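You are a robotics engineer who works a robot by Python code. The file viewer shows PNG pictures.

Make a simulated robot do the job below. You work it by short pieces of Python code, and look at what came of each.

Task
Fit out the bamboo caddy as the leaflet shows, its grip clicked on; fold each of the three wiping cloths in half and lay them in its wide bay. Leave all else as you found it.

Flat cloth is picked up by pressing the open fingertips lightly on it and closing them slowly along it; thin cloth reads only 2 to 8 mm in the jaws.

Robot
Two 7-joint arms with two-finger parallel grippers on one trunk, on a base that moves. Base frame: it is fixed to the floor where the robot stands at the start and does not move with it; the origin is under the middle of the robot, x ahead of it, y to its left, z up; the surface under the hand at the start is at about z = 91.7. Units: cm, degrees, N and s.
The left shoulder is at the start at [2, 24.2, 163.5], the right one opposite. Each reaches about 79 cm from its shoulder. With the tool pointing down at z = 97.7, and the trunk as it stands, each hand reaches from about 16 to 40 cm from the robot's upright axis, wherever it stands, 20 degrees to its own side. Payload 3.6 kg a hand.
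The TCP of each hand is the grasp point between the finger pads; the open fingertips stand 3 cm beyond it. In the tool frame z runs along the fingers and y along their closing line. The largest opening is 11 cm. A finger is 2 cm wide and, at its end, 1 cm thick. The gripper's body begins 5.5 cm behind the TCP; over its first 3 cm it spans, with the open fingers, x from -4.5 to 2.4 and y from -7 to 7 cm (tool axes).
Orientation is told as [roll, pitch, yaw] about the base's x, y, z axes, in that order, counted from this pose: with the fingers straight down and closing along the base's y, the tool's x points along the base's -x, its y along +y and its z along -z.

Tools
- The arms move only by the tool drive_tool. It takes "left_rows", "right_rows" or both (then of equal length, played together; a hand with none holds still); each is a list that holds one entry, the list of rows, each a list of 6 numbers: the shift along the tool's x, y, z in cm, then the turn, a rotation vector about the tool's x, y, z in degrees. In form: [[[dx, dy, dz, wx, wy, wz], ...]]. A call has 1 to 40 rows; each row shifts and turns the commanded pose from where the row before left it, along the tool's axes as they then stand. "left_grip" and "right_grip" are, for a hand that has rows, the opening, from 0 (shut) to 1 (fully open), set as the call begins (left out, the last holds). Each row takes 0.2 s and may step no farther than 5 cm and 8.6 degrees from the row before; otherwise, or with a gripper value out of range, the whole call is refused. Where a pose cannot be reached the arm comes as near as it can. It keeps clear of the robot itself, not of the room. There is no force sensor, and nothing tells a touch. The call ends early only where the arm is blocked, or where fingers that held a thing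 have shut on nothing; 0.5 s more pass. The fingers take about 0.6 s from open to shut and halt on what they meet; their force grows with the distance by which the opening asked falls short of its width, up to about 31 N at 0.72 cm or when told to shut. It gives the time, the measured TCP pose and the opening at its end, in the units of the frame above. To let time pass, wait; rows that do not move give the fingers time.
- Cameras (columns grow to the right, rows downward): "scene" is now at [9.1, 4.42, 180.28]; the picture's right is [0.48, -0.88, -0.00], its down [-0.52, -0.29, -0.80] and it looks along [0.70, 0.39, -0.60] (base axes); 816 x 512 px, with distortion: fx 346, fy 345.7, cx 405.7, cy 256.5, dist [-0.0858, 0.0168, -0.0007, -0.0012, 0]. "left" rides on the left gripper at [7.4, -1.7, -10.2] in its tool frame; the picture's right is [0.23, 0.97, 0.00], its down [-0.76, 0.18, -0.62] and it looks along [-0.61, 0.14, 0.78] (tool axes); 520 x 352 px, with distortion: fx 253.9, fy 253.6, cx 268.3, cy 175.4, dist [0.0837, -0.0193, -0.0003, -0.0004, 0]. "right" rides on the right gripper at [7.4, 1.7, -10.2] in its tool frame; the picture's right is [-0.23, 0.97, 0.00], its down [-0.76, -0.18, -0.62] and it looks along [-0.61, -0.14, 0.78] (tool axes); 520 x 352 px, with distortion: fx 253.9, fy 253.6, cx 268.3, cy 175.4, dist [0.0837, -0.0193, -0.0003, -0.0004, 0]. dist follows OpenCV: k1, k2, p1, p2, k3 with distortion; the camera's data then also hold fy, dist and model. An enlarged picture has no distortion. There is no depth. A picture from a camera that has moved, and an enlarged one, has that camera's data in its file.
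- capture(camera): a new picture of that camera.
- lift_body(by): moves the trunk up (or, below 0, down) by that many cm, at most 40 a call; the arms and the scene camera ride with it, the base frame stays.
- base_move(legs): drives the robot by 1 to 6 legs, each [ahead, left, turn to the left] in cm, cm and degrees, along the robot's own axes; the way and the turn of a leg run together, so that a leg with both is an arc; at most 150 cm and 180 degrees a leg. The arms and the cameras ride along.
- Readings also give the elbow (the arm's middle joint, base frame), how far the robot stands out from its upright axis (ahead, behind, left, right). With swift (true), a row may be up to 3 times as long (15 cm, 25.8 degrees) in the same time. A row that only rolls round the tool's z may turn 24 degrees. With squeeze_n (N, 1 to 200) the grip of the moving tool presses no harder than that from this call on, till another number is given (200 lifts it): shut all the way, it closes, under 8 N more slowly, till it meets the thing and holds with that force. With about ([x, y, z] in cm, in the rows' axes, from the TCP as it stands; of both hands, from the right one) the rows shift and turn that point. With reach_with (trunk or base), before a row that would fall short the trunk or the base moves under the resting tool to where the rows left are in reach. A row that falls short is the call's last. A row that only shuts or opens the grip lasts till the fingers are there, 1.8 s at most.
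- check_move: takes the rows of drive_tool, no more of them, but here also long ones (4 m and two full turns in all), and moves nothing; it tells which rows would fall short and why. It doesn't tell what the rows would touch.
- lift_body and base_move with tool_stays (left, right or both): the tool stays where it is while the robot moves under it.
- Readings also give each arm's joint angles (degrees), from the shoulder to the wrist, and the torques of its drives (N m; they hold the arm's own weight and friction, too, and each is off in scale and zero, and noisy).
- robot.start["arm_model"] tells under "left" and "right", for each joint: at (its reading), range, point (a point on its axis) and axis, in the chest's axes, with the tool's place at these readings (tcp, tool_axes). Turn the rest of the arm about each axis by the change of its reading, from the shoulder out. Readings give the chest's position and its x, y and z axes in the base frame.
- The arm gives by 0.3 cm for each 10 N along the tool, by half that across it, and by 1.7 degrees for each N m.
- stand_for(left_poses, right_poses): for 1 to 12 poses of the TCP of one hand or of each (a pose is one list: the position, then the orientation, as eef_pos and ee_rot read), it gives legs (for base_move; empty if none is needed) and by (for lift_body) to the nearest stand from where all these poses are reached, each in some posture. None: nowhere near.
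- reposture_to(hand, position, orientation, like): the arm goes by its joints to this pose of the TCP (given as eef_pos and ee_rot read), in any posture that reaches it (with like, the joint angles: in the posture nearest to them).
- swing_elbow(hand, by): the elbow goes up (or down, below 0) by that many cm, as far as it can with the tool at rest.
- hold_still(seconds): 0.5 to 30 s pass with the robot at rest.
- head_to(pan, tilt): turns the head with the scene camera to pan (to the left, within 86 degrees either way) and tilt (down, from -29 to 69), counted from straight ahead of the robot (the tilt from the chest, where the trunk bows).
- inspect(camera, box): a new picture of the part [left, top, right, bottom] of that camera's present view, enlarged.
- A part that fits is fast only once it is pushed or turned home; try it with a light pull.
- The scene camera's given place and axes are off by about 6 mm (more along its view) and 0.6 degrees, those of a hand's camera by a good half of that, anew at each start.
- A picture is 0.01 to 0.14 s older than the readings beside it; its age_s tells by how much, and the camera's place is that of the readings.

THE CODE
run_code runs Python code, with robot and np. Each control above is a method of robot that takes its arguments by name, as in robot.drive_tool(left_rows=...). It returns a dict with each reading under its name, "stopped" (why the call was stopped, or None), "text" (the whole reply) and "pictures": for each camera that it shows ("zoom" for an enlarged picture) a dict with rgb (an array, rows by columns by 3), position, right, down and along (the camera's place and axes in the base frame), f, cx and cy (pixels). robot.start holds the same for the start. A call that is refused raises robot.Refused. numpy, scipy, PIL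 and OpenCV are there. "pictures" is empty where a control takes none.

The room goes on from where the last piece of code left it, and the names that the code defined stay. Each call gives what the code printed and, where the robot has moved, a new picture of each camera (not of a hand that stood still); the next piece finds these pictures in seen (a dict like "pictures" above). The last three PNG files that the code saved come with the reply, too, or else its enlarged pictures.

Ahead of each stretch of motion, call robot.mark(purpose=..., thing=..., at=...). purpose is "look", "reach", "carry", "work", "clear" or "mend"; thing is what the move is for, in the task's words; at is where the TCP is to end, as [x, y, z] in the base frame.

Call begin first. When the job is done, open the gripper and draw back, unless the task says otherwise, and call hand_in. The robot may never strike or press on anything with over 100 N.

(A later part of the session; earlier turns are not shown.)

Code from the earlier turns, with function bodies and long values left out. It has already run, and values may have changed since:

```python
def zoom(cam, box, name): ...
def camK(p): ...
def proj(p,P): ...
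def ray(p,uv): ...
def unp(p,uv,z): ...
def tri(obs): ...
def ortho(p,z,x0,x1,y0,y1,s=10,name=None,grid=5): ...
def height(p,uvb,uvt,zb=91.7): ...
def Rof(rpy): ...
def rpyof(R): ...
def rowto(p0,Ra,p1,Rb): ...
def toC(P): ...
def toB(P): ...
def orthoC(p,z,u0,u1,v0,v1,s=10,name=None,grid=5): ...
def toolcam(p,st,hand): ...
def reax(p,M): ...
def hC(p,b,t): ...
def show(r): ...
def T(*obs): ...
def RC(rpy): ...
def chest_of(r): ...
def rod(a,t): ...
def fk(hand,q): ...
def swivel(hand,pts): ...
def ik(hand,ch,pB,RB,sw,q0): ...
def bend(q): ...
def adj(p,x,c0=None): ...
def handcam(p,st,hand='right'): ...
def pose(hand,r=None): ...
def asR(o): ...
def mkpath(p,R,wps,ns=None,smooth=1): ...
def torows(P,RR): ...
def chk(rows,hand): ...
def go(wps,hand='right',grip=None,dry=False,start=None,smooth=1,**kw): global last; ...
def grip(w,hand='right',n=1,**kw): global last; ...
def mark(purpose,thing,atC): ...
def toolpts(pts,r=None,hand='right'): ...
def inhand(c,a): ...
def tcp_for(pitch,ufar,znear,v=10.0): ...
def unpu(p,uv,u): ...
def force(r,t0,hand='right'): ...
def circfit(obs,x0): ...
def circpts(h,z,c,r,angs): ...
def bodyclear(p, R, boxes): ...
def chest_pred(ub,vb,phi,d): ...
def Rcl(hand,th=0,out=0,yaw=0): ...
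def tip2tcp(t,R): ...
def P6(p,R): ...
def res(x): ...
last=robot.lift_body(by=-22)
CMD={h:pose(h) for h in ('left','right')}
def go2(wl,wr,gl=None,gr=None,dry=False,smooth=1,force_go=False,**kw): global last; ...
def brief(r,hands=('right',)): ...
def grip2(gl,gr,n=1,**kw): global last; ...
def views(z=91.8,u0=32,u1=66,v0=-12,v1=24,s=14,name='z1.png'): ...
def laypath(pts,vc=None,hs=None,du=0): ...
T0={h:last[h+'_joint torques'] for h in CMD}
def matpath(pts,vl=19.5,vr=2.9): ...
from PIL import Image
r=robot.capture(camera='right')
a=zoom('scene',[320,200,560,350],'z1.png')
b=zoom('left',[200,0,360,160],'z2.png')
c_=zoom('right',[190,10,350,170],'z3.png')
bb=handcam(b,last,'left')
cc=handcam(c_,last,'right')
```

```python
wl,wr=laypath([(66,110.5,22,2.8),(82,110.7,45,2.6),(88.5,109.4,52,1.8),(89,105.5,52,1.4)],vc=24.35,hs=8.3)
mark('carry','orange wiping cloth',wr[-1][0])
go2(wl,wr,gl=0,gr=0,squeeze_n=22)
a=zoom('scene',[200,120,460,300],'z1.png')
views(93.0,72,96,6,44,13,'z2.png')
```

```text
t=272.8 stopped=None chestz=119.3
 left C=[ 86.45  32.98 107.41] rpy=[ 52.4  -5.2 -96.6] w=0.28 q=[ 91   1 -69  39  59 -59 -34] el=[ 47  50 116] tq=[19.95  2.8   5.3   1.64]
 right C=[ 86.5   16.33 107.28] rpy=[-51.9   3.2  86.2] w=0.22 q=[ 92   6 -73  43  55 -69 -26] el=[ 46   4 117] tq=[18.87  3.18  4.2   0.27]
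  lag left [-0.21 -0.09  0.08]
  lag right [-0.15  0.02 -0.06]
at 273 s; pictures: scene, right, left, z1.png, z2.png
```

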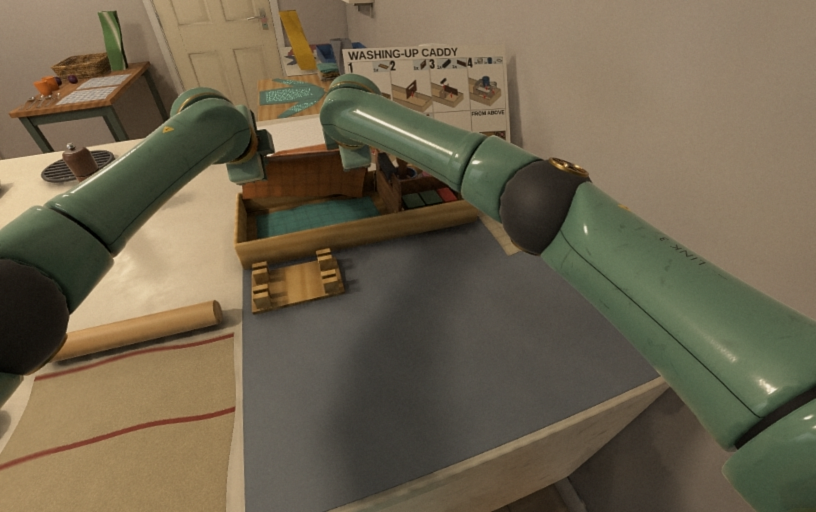

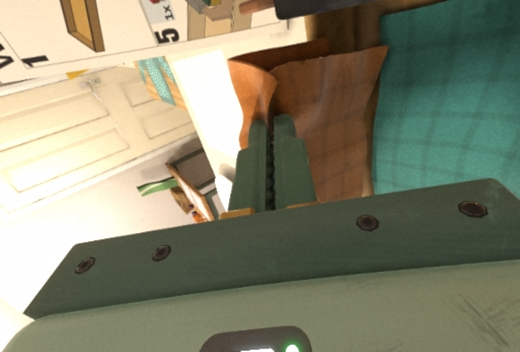

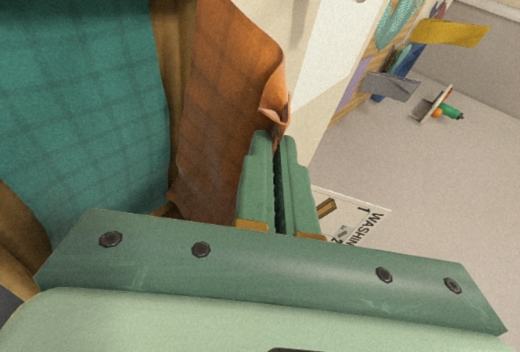

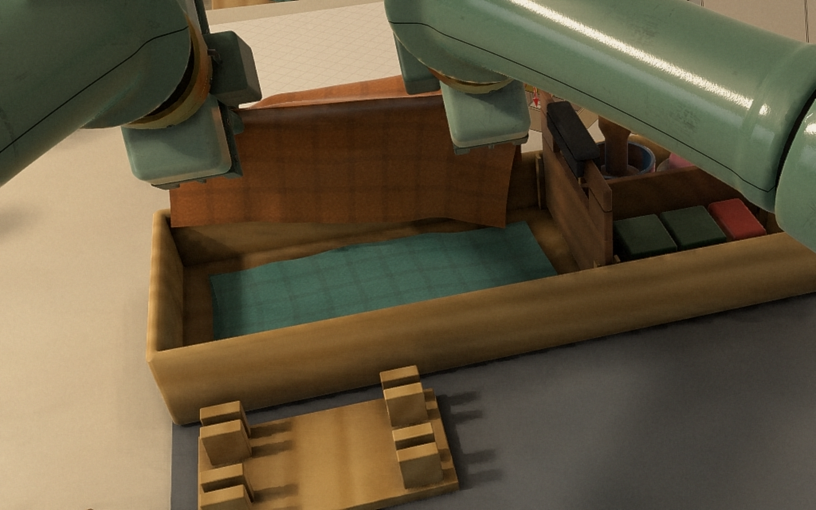

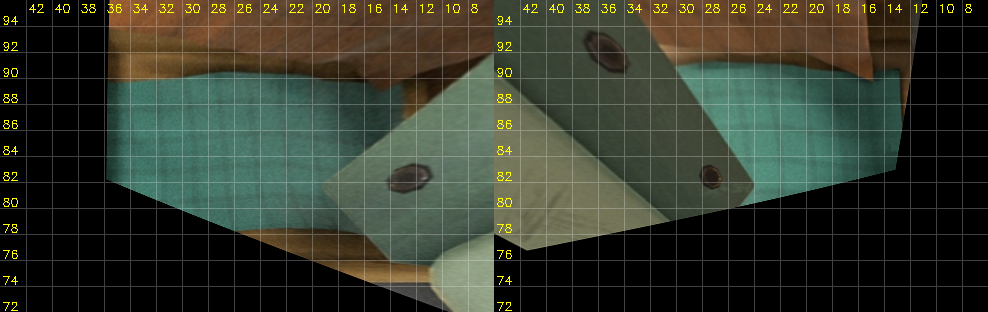

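```python
pr=handcam(robot.capture(camera='right')['pictures']['right'],last,'right')
pl=handcam(robot.capture(camera='left')['pictures']['left'],last,'left')
print('near R',T((a,(505,228)),(pr,(388,45))))
for u in (89,90,91,92):
    print(u,'farR',unpu(pr,(328,39),u),'nearL',unpu(a,(171,226),u))
b=zoom('left',[120,0,330,230],'z2.png');c_=zoom('right',[210,0,420,200],'z3.png')
```

```text
near R (array([89.34, 14.44, 93.65]), [0.29, 0.29])
89 farR [[ 89.    12.57 100.36]] nearL [[89.   38.1  98.67]]
90 farR [[90.   12.79 99.28]] nearL [[90.   38.29 98.11]]
91 farR [[91.   13.01 98.2 ]] nearL [[91.   38.48 97.54]]
92 farR [[92.   13.23 97.12]] nearL [[92.   38.66 96.98]]
at 274 s; pictures: z2.png, z3.png
```

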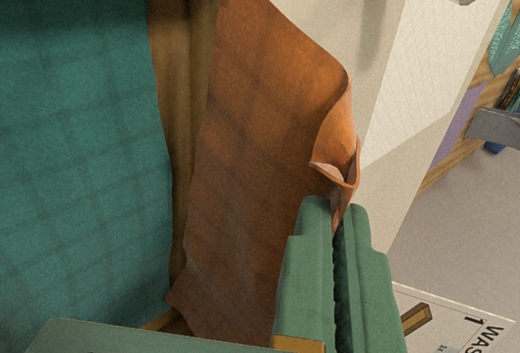

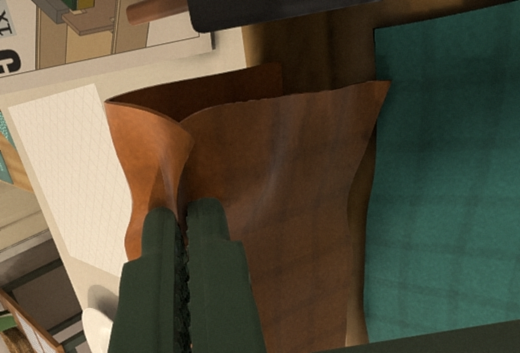

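```python
wl,wr=laypath([(89.6,104.6,55,1),(89.7,102.8,54,.8),(86.9,100.9,47,1),(83.7,97.9,37,1.1),(80.6,94.7,25,1.1),(79.5,94.4,19,.6)],vc=24.35,hs=8.3)
mark('carry','orange wiping cloth',wr[-1][0])
go2(wl,wr,gl=0,gr=0,squeeze_n=22)
a=zoom('scene',[200,120,460,300],'z1.png')
views(93.3,72,96,6,44,13,'z2.png')
```

```text
t=277.8 stopped=None chestz=119.4
 left C=[78.45 32.92 97.25] rpy=[ 19.4  -7.9 -92.5] w=0.28 q=[ 87  -2 -64  33  84 -87 -33] el=[ 46  49 114] tq=[20.25  1.89  4.6   2.16]
 right C=[78.35 16.24 97.23] rpy=[-19.2   4.6  88.6] w=0.22 q=[ 86   3 -66  38  80 -97 -28] el=[ 46   5 114] tq=[18.03  2.36  3.    1.65]
  lag left [-0.08 -0.14  0.04]
  lag right [-0.18 -0.07  0.  ]
at 278 s; pictures: scene, right, left, z1.png, z2.png
```

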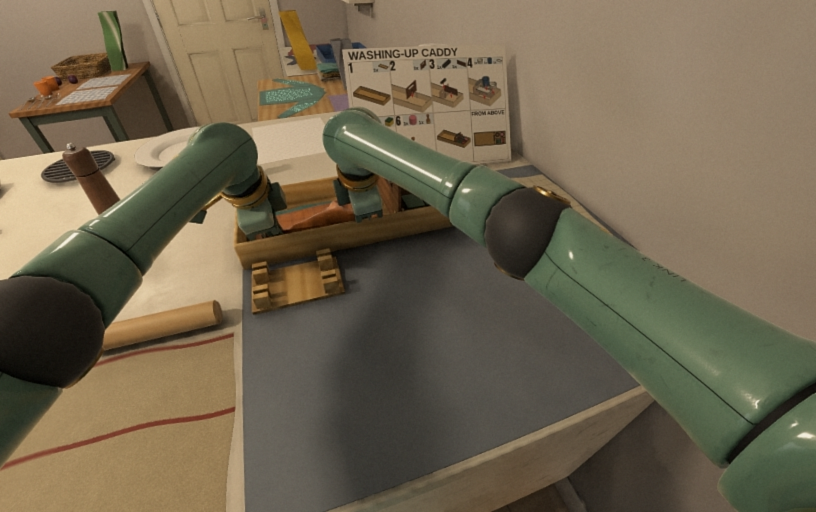

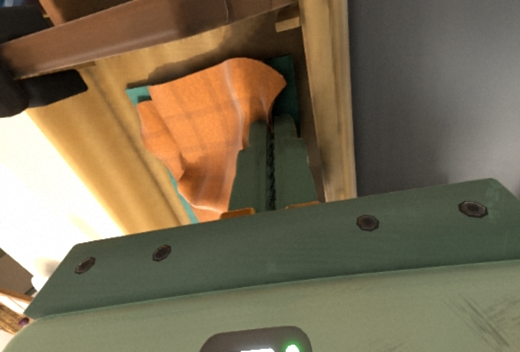

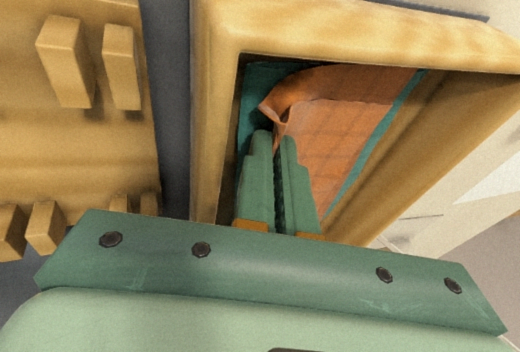

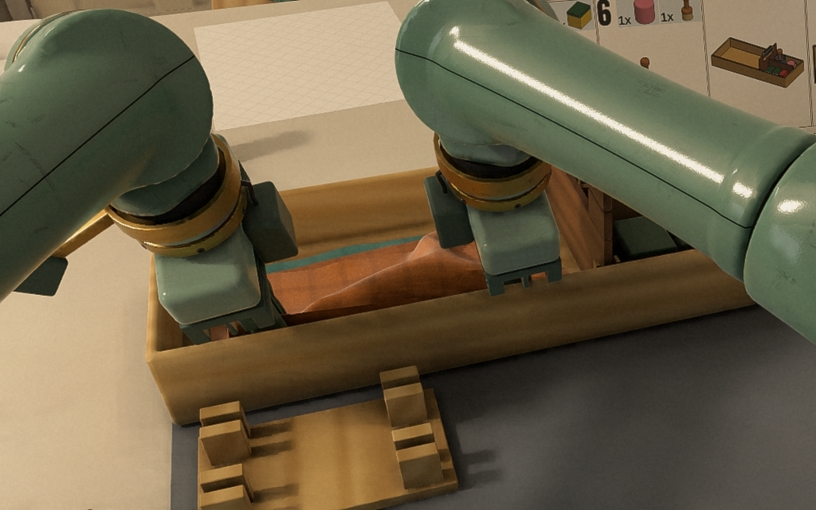

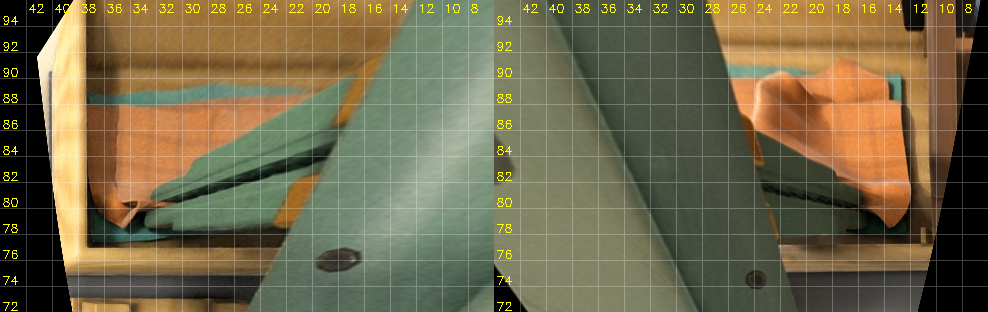

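```python
wl,wr=laypath([(79.3,96.4,19,1),(78.5,102.9,19,2.2)],vc=24.35,hs=8.3)
mark('clear','orange wiping cloth',wr[-1][0])
grip2(1.3,1.3,squeeze_n=200)
go2(wl,wr)
a=zoom('scene',[200,120,460,300],'z1.png')
views(93.4,72,96,6,44,13,'z2.png')
```

```text
t=279.0 stopped=None chestz=119.4
 left C=[78.4  33.05 97.36] rpy=[ 19.4  -7.9 -92.6] w=1.27 q=[ 87  -2 -64  34  84 -88 -33] el=[ 46  49 114] tq=[19.07 -0.04  4.39  3.44]
 right C=[78.5  16.14 97.13] rpy=[-19.    4.9  88.3] w=1.24 q=[ 87   2 -66  37  79 -97 -29] el=[ 46   6 114] tq=[17.48 -0.42  2.98  2.57]
t=280.8 stopped=None chestz=119.4
 left C=[ 77.31  33.01 105.81] rpy=[ 19.4  -7.9 -92.6] w=1.27 q=[  93    1  -61   42   91 -102  -23] el=[ 47  51 118] tq=[19.48 -0.44  5.52  3.03]
 right C=[ 77.42  16.14 105.54] rpy=[-19.    4.9  88.3] w=1.33 q=[  93    5  -64   44   89 -111  -21] el=[ 46   4 118] tq=[19.02 -0.54  4.07  2.1 ]
  lag left [-0.22 -0.05  0.1 ]
  lag right [-0.11 -0.17 -0.19]
at 281 s; pictures: scene, right, left, z1.png, z2.png
```

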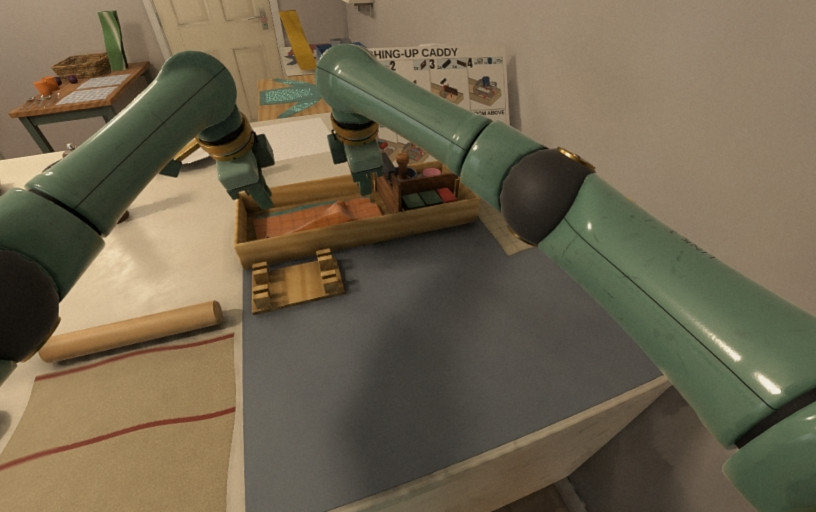

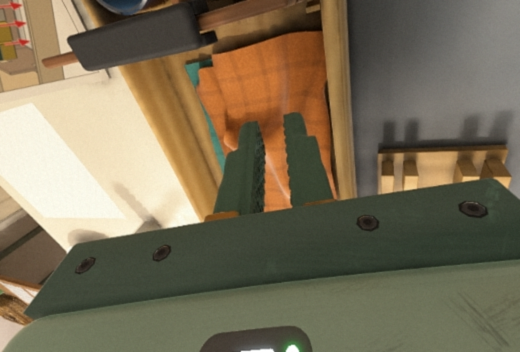

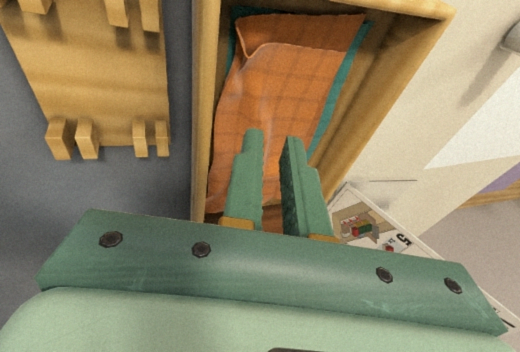

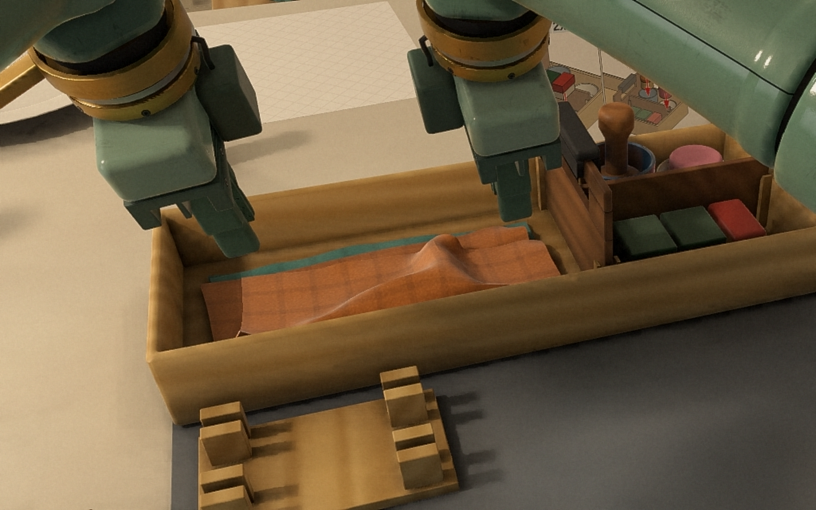

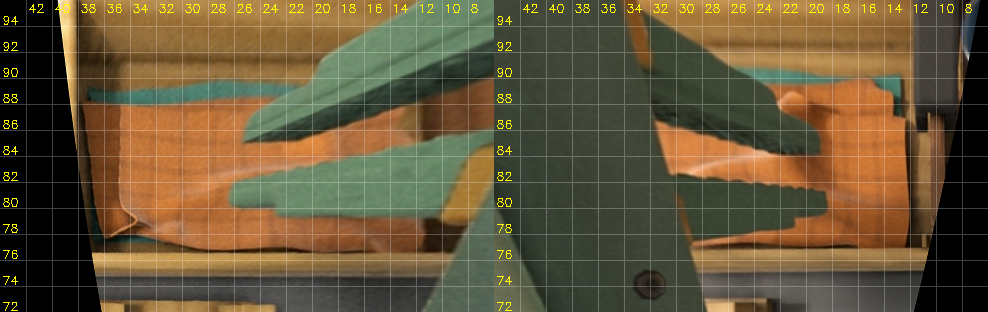

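```python
a=zoom('scene',[245,175,405,255],'z1.png')
b=zoom('left',[170,0,420,240],'z2.png');c_=zoom('right',[150,10,380,220],'z3.png')
```

```text
at 281 s; pictures: z1.png, z2.png, z3.png
```

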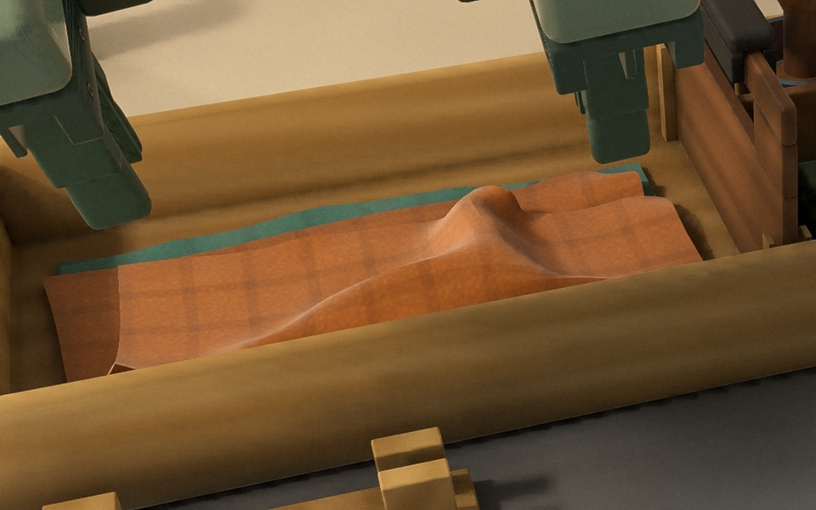

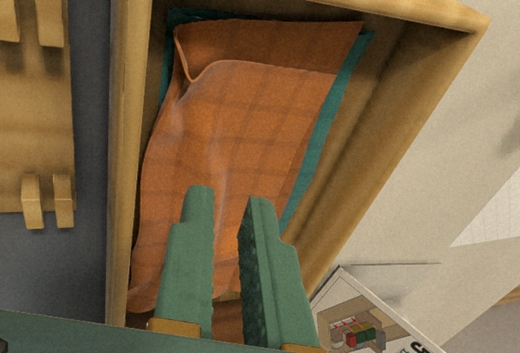

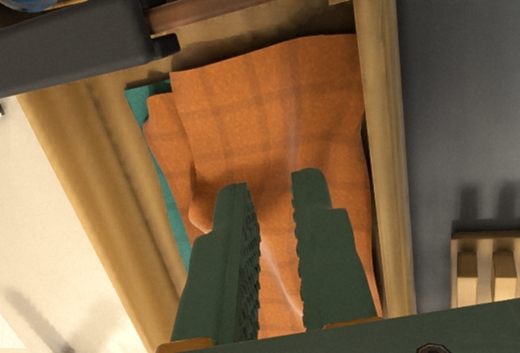

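```python
bb=handcam(b,last,'left');cc=handcam(c_,last,'right')
print('top L corner',T((a,(118,265)),(bb,(336,74))))
print('bot L corner',T((a,(44,278)),(bb,(363,21))))
print('teal L corner',T((a,(58,263)),(bb,(373,32))))
print('top R corner',T((a,(669,198)),(cc,(170,72))))
print('bot R corner',T((a,(639,171)),(cc,(148,96))))
print('teal R corner',T((a,(640,164)),(cc,(125,88))))
print('hump',T((a,(492,187)),(cc,(190,220))))
def smo(th,out,pts):
    R=Rcl('left',th,out);w=[]
    for (u,v,z,sp) in pts:
        # contact point = outer edge of the near finger
        y=R[:,1]*(1 if R[2,1]<0 else -1)
        tip=np.array([u,v,z])-1.6*y
        w.append((tip2tcp(tip,R),R,sp))
    return w
def clear_near(p,R):
    # least height of body underside over wall top
    m=99
    for x in np.linspace(-4.5,2.4,8):
        for y in np.linspace(-7,7,57):
            q=p+R@np.array([x,y,-5.5])
            if (74.8<q[0]<76.0) or (39.1<q[1]<40.3 and q[0]>74.8): m=min(m,q[2]-97.6)
    return m
for th,out in ((22,4),(25,4),(28,4),(31,4)):
    w=smo(th,out,[(82.8,33,96,3),(82.8,33,93.2,1),(83.6,35.5,93.2,.5)])
    print(th,out,[round(clear_near(x[0],x[1]),2) for x in w],w[-1][0])
    go2(w,None,dry=True)
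```

```text
top L corner (array([87.81, 34.71, 93.97]), [0.31, 0.31])
bot L corner (array([88.06, 37.59, 93.89]), [0.26, 0.26])
teal L corner (array([89.21, 37.1 , 93.7 ]), [0.29, 0.29])
top R corner (array([86.42, 12.1 , 93.77]), [0.28, 0.28])
bot R corner (array([87.75, 12.98, 94.5 ]), [0.22, 0.22])
teal R corner (array([89.73, 12.5 , 93.59]), [0.22, 0.22])
hump (array([86.64, 19.54, 95.93]), [0.4, 0.4])
22 4 [np.float64(4.18), np.float64(1.38), np.float64(1.28)] [83.96 35.71 96.57]
CHECK 12 left hand would fall short: row 2, 3, 4 (row 2: the arm is stretched; short by 1.6 cm and 1.0 degrees; the last pose is in reach with the trunk moved by -10.0 cm; with reach_with the robot looks for a place from which the rows are in reach)
25 4 [np.float64(3.86), np.float64(1.06), np.float64(0.85)] [83.79 35.71 96.59]
CHECK 12 left hand would fall short: row 3, 4 (row 3: the arm is stretched; short by 2.4 cm and 2.0 degrees; the last pose is in reach with the trunk moved by -5.0 cm; with reach_with the robot looks for a place from which the rows are in reach)
28 4 [np.float64(3.67), np.float64(0.87), np.float64(0.4)] [83.61 35.71 96.59]
CHECK 12 left hand would fall short: row 4 (row 4: the arm is stretched; short by 1.3 cm and 0.0 degrees; the last pose is in reach with the trunk moved by -5.0 cm; with reach_with the robot looks for a place from which the rows are in reach)
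31 4 [np.float64(3.39), np.float64(0.59), np.float64(0.07)] [83.43 35.71 96.59]
CHECK 12 every row is in reach
at 281 s; pictures: scene
```

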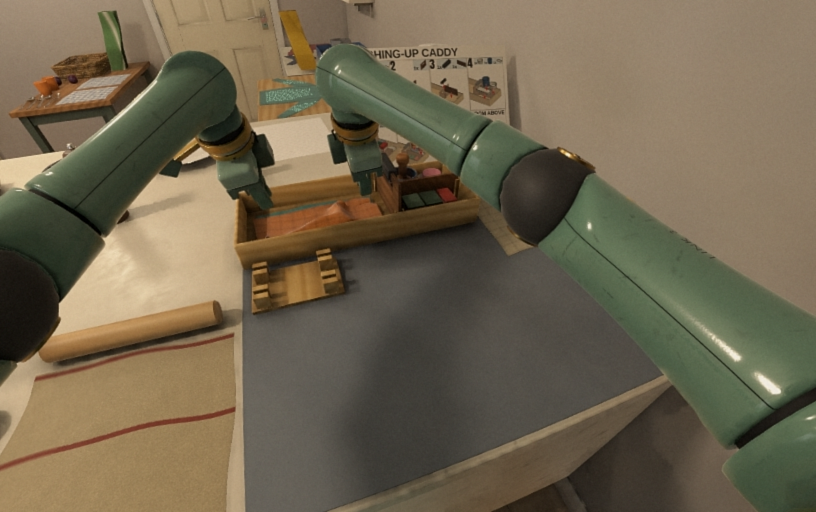

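```python
TH,OUT=29,6
w=smo(TH,OUT,[(81.8,32.7,96,3),(82.2,32.7,93.2,1),(82.6,35.4,93.2,.5)])
print([round(clear_near(x[0],x[1]),2) for x in w]);go2(w,None,dry=True)
w=smo(TH,OUT,[(81.6,32.7,96.5,2.2),(82.2,32.7,94.3,.8)])
mark('work','orange wiping cloth',w[-1][0])
go2(w,None)
T0['left']=last['left_joint torques']
b=zoom('left',[170,20,420,240],'z2.png')
a=zoom('scene',[245,175,405,255],'z1.png')
```

```text
[np.float64(3.93), np.float64(0.88), np.float64(0.76)]
CHECK 12 every row is in reach
t=283.4 stopped=None chestz=119.4
 left C=[82.03 32.98 97.85] rpy=[ 29.6  -5.4 -92.8] w=1.27 q=[ 88  -7 -65  23  74 -73 -41] el=[ 46  46 115] tq=[19.88 -0.54  3.86  3.74]
  lag left [-0.13 -0.03  0.16]
at 283 s; pictures: scene, left, z2.png, z1.png
```

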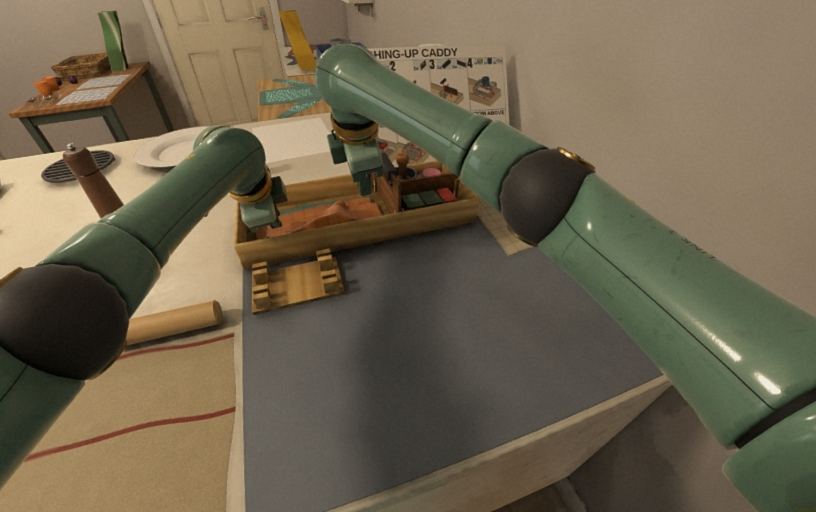

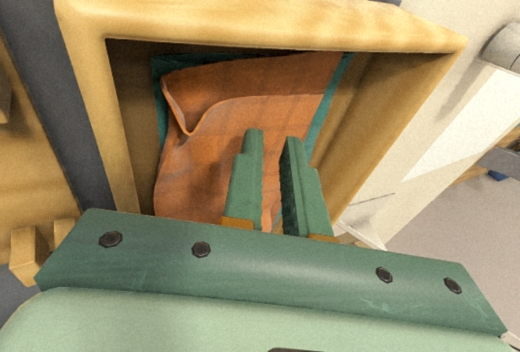

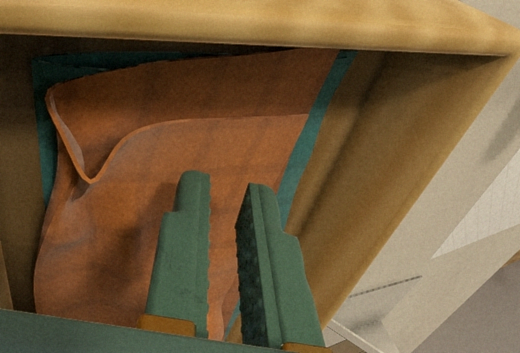

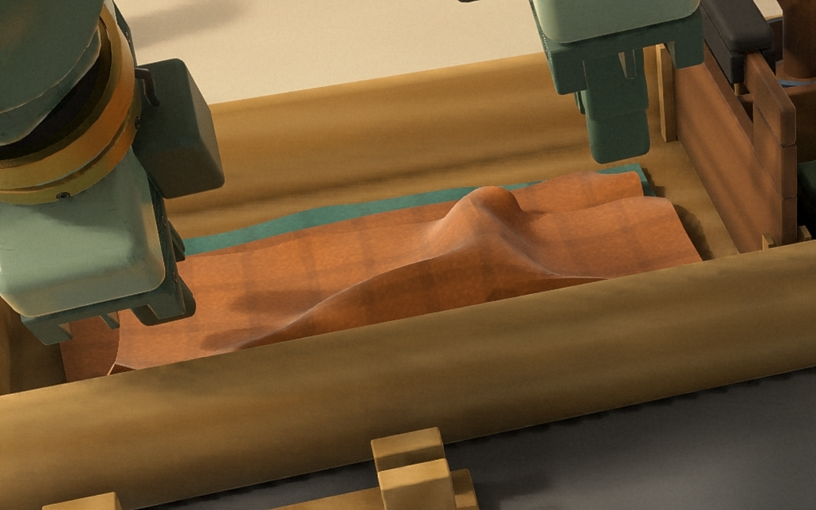

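```python
for z in (93.7,93.4,93.1,92.85):
    w=smo(TH,OUT,[(82.2,32.7,z,.4)])
    go2(w,None)
    F=force(last,T0['left'],'left');print(z,F)
    ZC=z
    if abs(F[1])>2.5: break
b=zoom('left',[170,20,420,240],'z2.png')
a=zoom('scene',[245,175,405,255],'z1.png')
```

```text
t=284.0 stopped=None chestz=119.4
 left C=[82.03 32.96 97.14] rpy=[ 29.6  -5.4 -92.8] w=1.27 q=[ 88  -7 -65  22  73 -72 -42] el=[ 46  46 115] tq=[19.74 -0.51  3.72  3.76]
  lag left [-0.12 -0.05  0.05]
93.7 (array([ 0.78, -0.22, -0.47]), -0.20463812036889953)
t=284.5 stopped=None chestz=119.4
 left C=[81.99 32.96 96.86] rpy=[ 29.6  -5.3 -92.8] w=1.27 q=[ 88  -7 -65  22  73 -72 -42] el=[ 46  46 115] tq=[19.58 -0.84  3.44  3.68]
  lag left [-0.16 -0.05  0.07]
93.4 (array([ 0.93, -0.59, -0.88]), -0.48238920276913877)
t=285.0 stopped=None chestz=119.4
 left C=[82.05 32.95 96.59] rpy=[ 29.6  -5.3 -92.8] w=1.27 q=[ 88  -8 -65  20  73 -71 -43] el=[ 46  46 115] tq=[19.64 -0.42  3.09  3.69]
  lag left [-0.1  -0.07  0.1 ]
93.1 (array([ 1.4 , -0.2 , -0.94]), -0.48549364215872043)
t=285.5 stopped=None chestz=119.4
 left C=[82.   32.96 96.39] rpy=[ 29.6  -5.3 -92.8] w=1.27 q=[ 88  -8 -65  20  73 -71 -42] el=[ 46  46 115] tq=[18.26 -0.16  3.44  3.85]
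  lag left [-0.15 -0.05  0.15]
92.85 (array([ 0.84, -0.17, -2.58]), -2.2890075151216167)
at 286 s; pictures: scene, left, z2.png, z1.png
```

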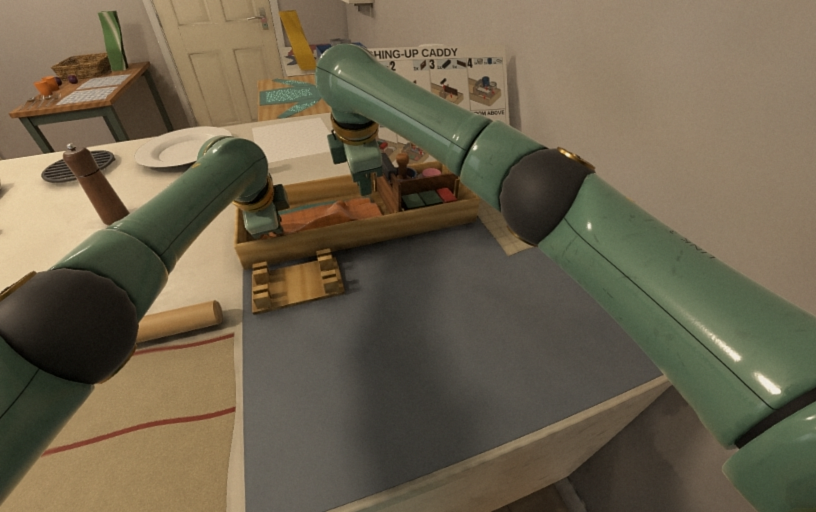

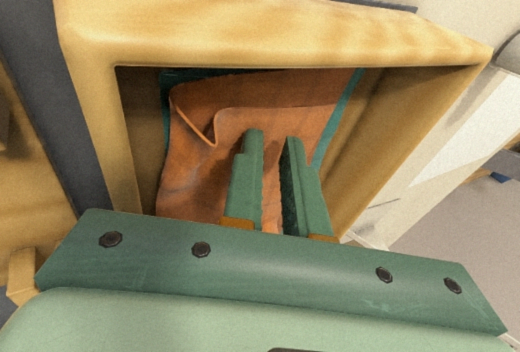

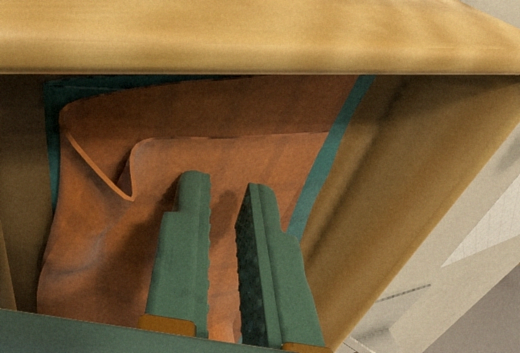

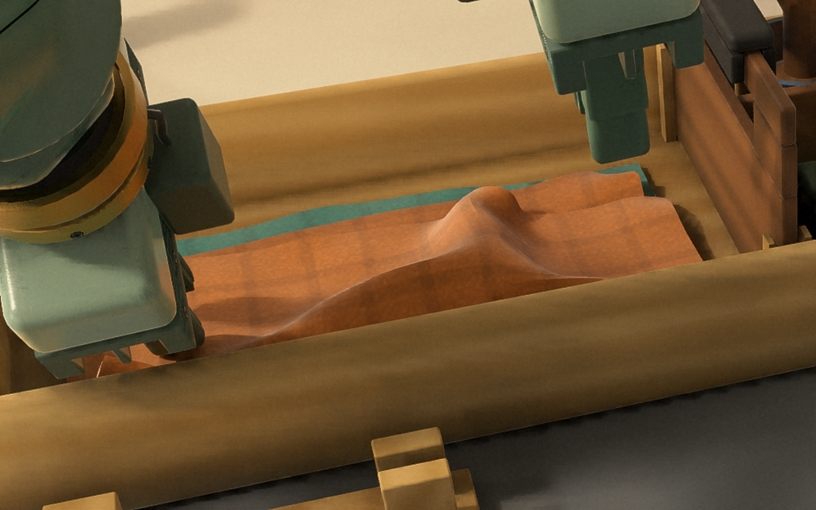

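```python
w=smo(TH,OUT,[(82.4,34.1,92.85,.35)])
mark('work','orange wiping cloth',w[-1][0])
go2(w,None);print(force(last,T0['left'],'left'))
b=zoom('left',[170,20,420,240],'z2.png')
a=zoom('scene',[245,175,405,255],'z1.png')
```

```text
t=286.8 stopped=None chestz=119.4
 left C=[82.22 34.38 96.37] rpy=[ 29.6  -5.4 -92.8] w=1.27 q=[ 87  -5 -65  24  73 -72 -42] el=[ 46  47 114] tq=[18.74 -0.18  3.69  3.15]
  lag left [-0.14 -0.03  0.13]
(array([ 0.45,  0.34, -1.88]), -1.8244264019570688)
at 287 s; pictures: scene, left, z2.png, z1.png
```

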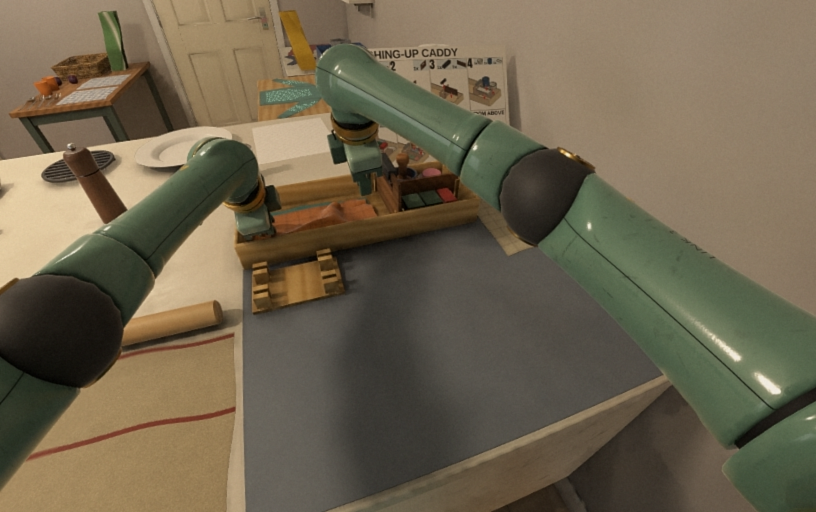

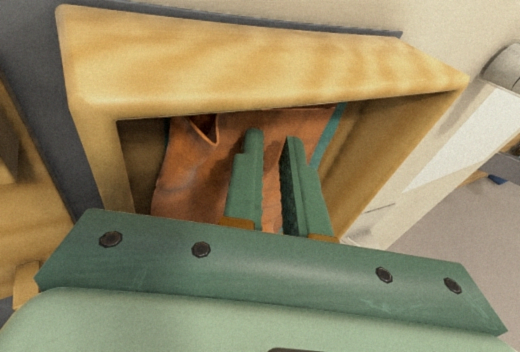

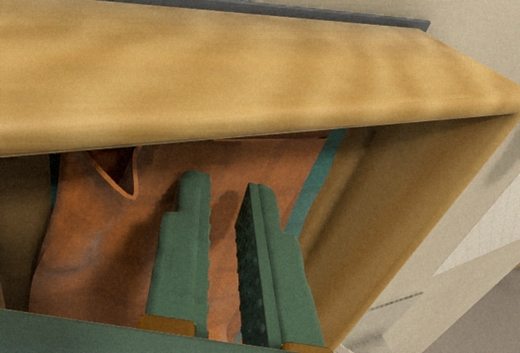

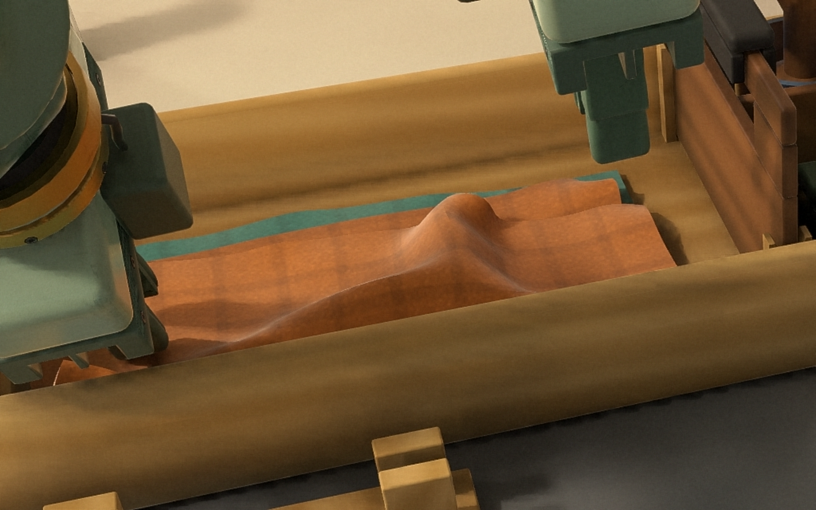

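```python
def smr(th,out,pts):
    R=Rcl('right',th,out);w=[]
    for (u,v,z,sp) in pts:
        y=R[:,1]*(1 if R[2,1]<0 else -1)
        tip=np.array([u,v,z])-1.6*y
        w.append((tip2tcp(tip,R),R,sp))
    return w
THR,OUTR=25,-11
w=smr(THR,OUTR,[(81,16.4,96.5,2.2),(81.5,16.4,93,1),(81.5,15.1,93,1)])
for x in w: print(round(clear_near(x[0],x[1]),2),'cam',x[0]+x[1]@np.array([7.4,1.7,-10.2]))
go2(None,w,dry=True)
w=smr(THR,OUTR,[(81,16.4,96.5,2.2),(81.5,16.4,94.0,.8)])
mark('work','orange wiping cloth',w[-1][0])
go2(None,w)
T0['right']=last['right_joint torques']
c_=zoom('right',[120,10,400,230],'z2.png')
a=zoom('scene',[245,145,445,255],'z1.png')
```

```text
4.35 cam [ 74.84  11.65 109.48]
0.54 cam [ 75.34  11.65 105.98]
0.54 cam [ 75.34  10.35 105.98]
CHECK 10 right hand would fall short: row 6 (row 6: the arm is stretched; short by 0.9 cm and 0.0 degrees; the last pose is in reach with the trunk moved by -15.0 cm; with reach_with the robot looks for a place from which the rows are in reach)
CHECK 8 right hand would fall short: row 6, 8 (row 6: the arm is stretched; short by 0.4 cm and 0.0 degrees; the last pose is in reach with the trunk moved by -5.0 cm; with reach_with the robot looks for a place from which the rows are in reach)
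Traceback (most recent call last):
  File "code129", line 14, in <module>
    go2(None,w)
    ~~~^^^^^^^^
  File "code95", line 20, in go2
    if not force_go: raise RuntimeError('falls short')
                     ^^^^^^^^^^^^^^^^^^^^^^^^^^^^^^^^^
RuntimeError: falls short
at 287 s; pictures: scene
```

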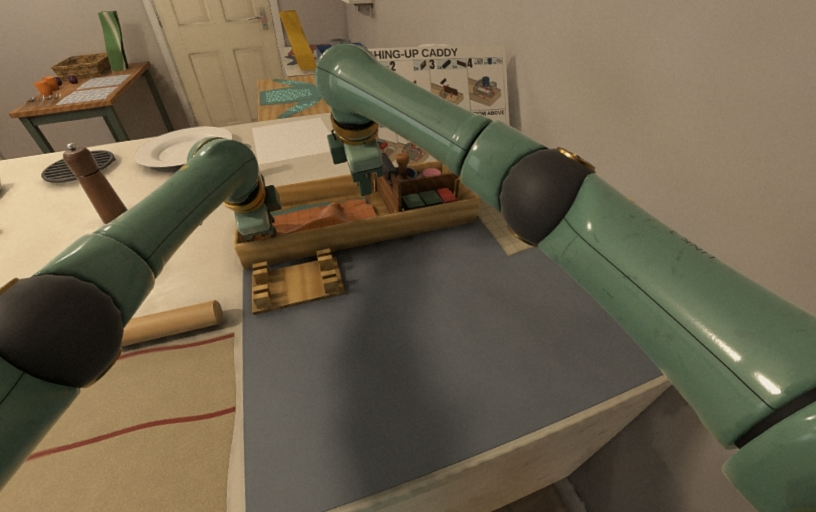

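```python
for th,out,u in ((27,-9,81.0),(28,-10,81.0),(26,-8,80.7),(29,-11,80.8)):
    w=smr(th,out,[(u-.5,16.4,96.5,2.2),(u,16.4,92.8,1),(u,15.1,92.8,1)])
    x=w[-1];print(th,out,u,round(clear_near(x[0],x[1]),2),'cam',x[0]+x[1]@np.array([7.4,1.7,-10.2]))
    go2(None,w,dry=True)
```

```text
27 -9 81.0 0.74 cam [ 74.47   9.86 105.4 ]
CHECK 10 every row is in reach
28 -10 81.0 0.54 cam [ 74.21  10.1  105.37]
CHECK 10 every row is in reach
26 -8 80.7 1.04 cam [ 74.43   9.61 105.43]
CHECK 9 every row is in reach
29 -11 80.8 0.46 cam [ 73.75  10.35 105.32]
CHECK 9 every row is in reach
at 287 s; pictures: scene
```

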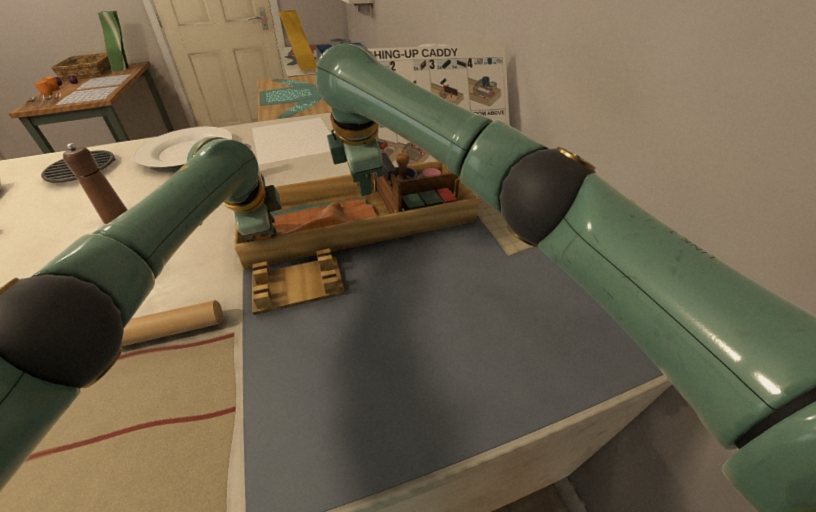

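```python
THR,OUTR=27,-9
w=smr(THR,OUTR,[(80.5,16.4,96.5,2.2),(80.9,16.4,93.9,.8)])
mark('work','orange wiping cloth',w[-1][0])
go2(None,w)
T0['right']=last['right_joint torques']
for z in (93.1,92.85,92.65):
    go2(None,smr(THR,OUTR,[(80.9,16.4,z,.4)]))
    F=force(last,T0['right'],'right');print(z,F,force(last,T0['left'],'left'));ZR=z
    if abs(F[1])>5: break
c_=zoom('right',[120,10,400,230],'z2.png')
a=zoom('scene',[245,145,445,255],'z1.png')
```

```text
t=288.7 stopped=None chestz=119.5
 right C=[80.8  16.7  97.11] rpy=[-27.3   8.2  86. ] w=1.33 q=[ 88  -1 -70  31  71 -86 -30] el=[ 46   8 114] tq=[17.88 -0.04  2.7   2.31]
  lag right [-0.18 -0.17 -0.16]
t=289.5 stopped=None chestz=119.5
 right C=[80.74 16.68 96.98] rpy=[-27.6   8.1  85.9] w=1.27 q=[ 87  -2 -70  31  70 -86 -30] el=[ 46   8 114] tq=[11.5  -1.2   1.86  0.93]
  lag right [-0.24 -0.19  0.51]
93.1 (array([  1.25,   1.79, -10.27]), -9.627027005318448) (array([ 0.26, -0.47, -2.08]), -1.9071536449426407)
at 289 s; pictures: scene, right, z2.png, z1.png
```

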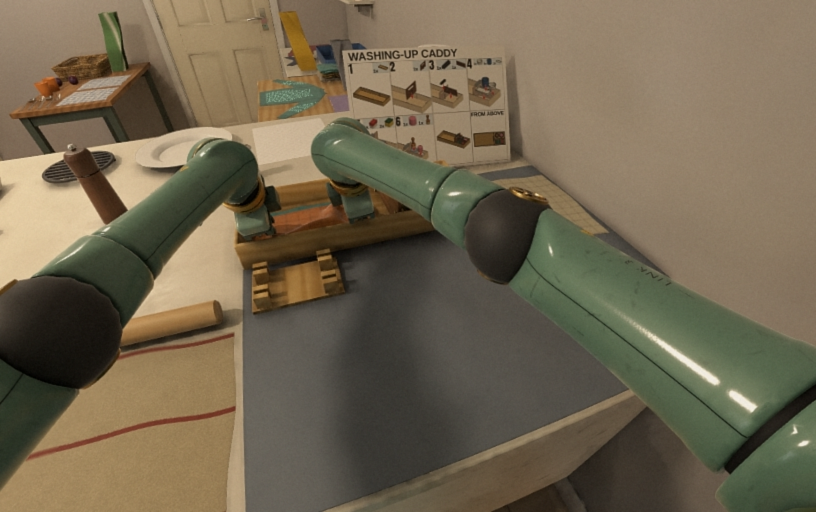

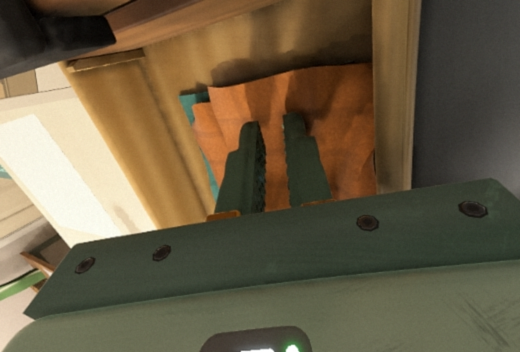

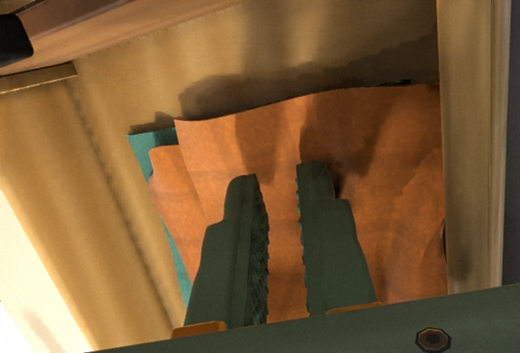

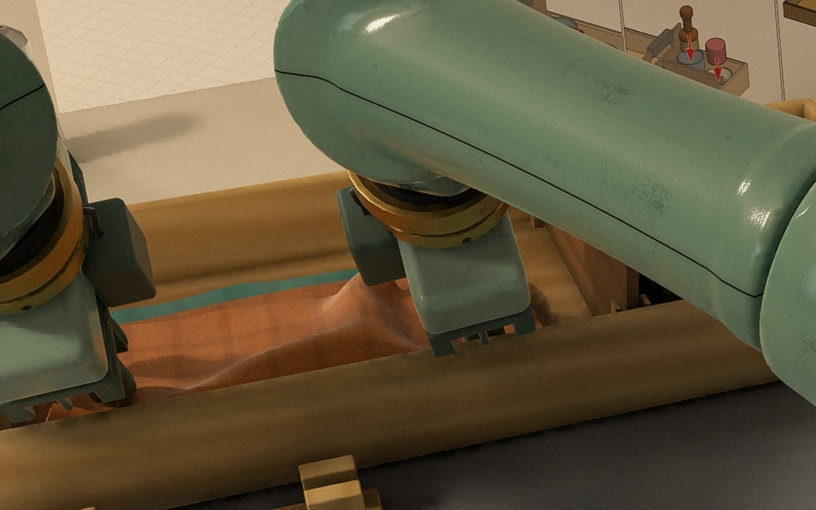

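```python
w=smr(THR,OUTR,[(80.9,15.1,93.2,.35)])
mark('work','orange wiping cloth',w[-1][0])
go2(None,w)
print(force(last,T0['right'],'right'),force(last,T0['left'],'left'))
c_=zoom('right',[120,10,400,230],'z3.png')
b=zoom('left',[170,20,420,240],'z2.png')
a=zoom('scene',[245,175,405,255],'z1.png')
```

```text
t=290.6 stopped=None chestz=119.4
 right C=[80.8  15.73 96.98] rpy=[-27.6   7.7  86.1] w=1.27 q=[ 87   1 -70  34  71 -87 -30] el=[ 46   6 114] tq=[12.24  3.41  1.68 -0.26]
  lag right [-0.18  0.17  0.41]
(array([-0.78, -4.72, -8.13]), -9.03612547141365) (array([ 0.94,  1.22, -1.68]), -1.6629363923546803)
at 291 s; pictures: scene, right, z3.png, z2.png, z1.png
```

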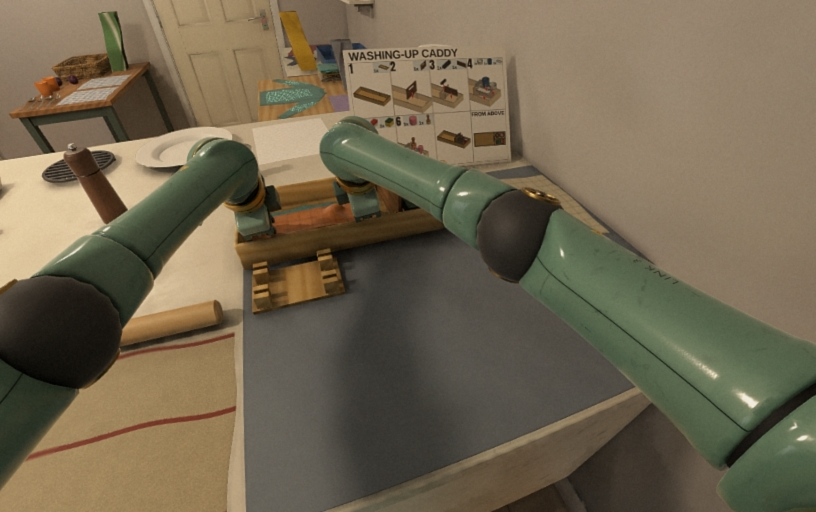

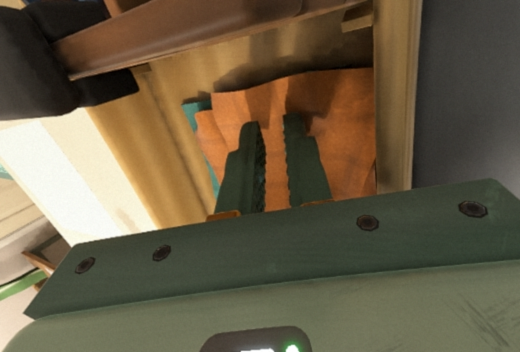

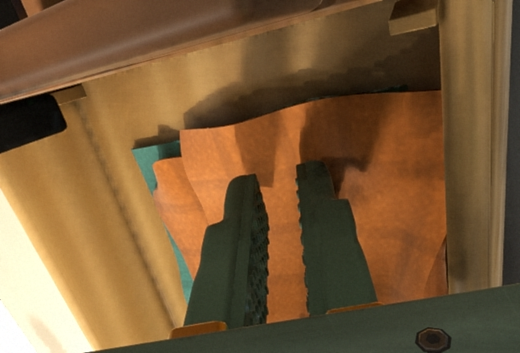

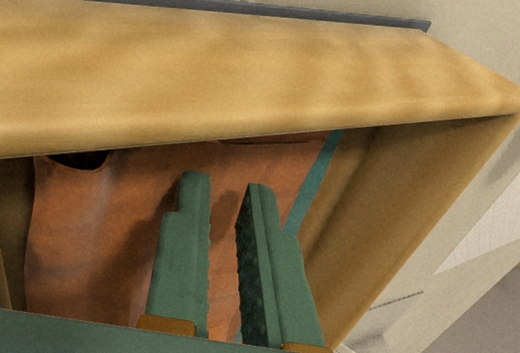

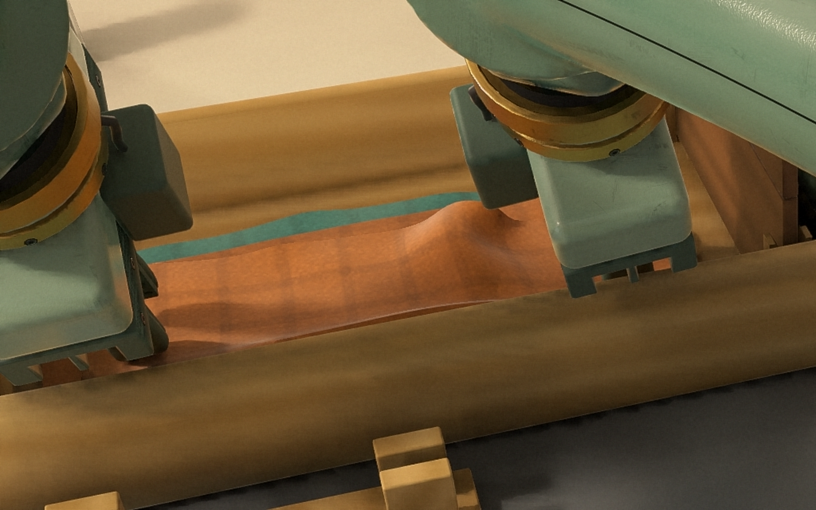

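```python
RL19=Rcl('left',19,6);RR19=Rcl('right',19,-5)
pl_,Rl_=CMD['left'];pr_,Rr_=CMD['right']
wl=[(pl_+[-.2,0,1.5],Rl_,.9),(np.array([76.5,34,106.]),RL19,2.3)]
wr=[(pr_+[-.2,0,1.5],Rr_,.9),(np.array([76,16,107.]),RR19,2.3)]
mark('clear','orange wiping cloth',wr[-1][0])
go2(wl,wr)
a=zoom('scene',[245,175,405,255],'z1.png')
views(93.7,72,96,6,44,13,'z2.png')
```

```text
t=292.5 stopped=None chestz=119.3
 left C=[ 76.27  34.02 106.09] rpy=[ 19.4  -5.8 -91.7] w=1.27 q=[  92    4  -63   49   93 -105  -18] el=[ 47  52 117] tq=[19.71  0.12  6.12  2.85]
 right C=[ 75.92  15.86 106.86] rpy=[-19.    5.1  88.2] w=1.33 q=[  93    9  -65   52   93 -116  -14] el=[ 46   2 118] tq=[18.63 -0.27  4.5   2.23]
  lag left [-0.23  0.02  0.09]
  lag right [-0.08 -0.14 -0.14]
at 292 s; pictures: scene, right, left, z1.png, z2.png
```

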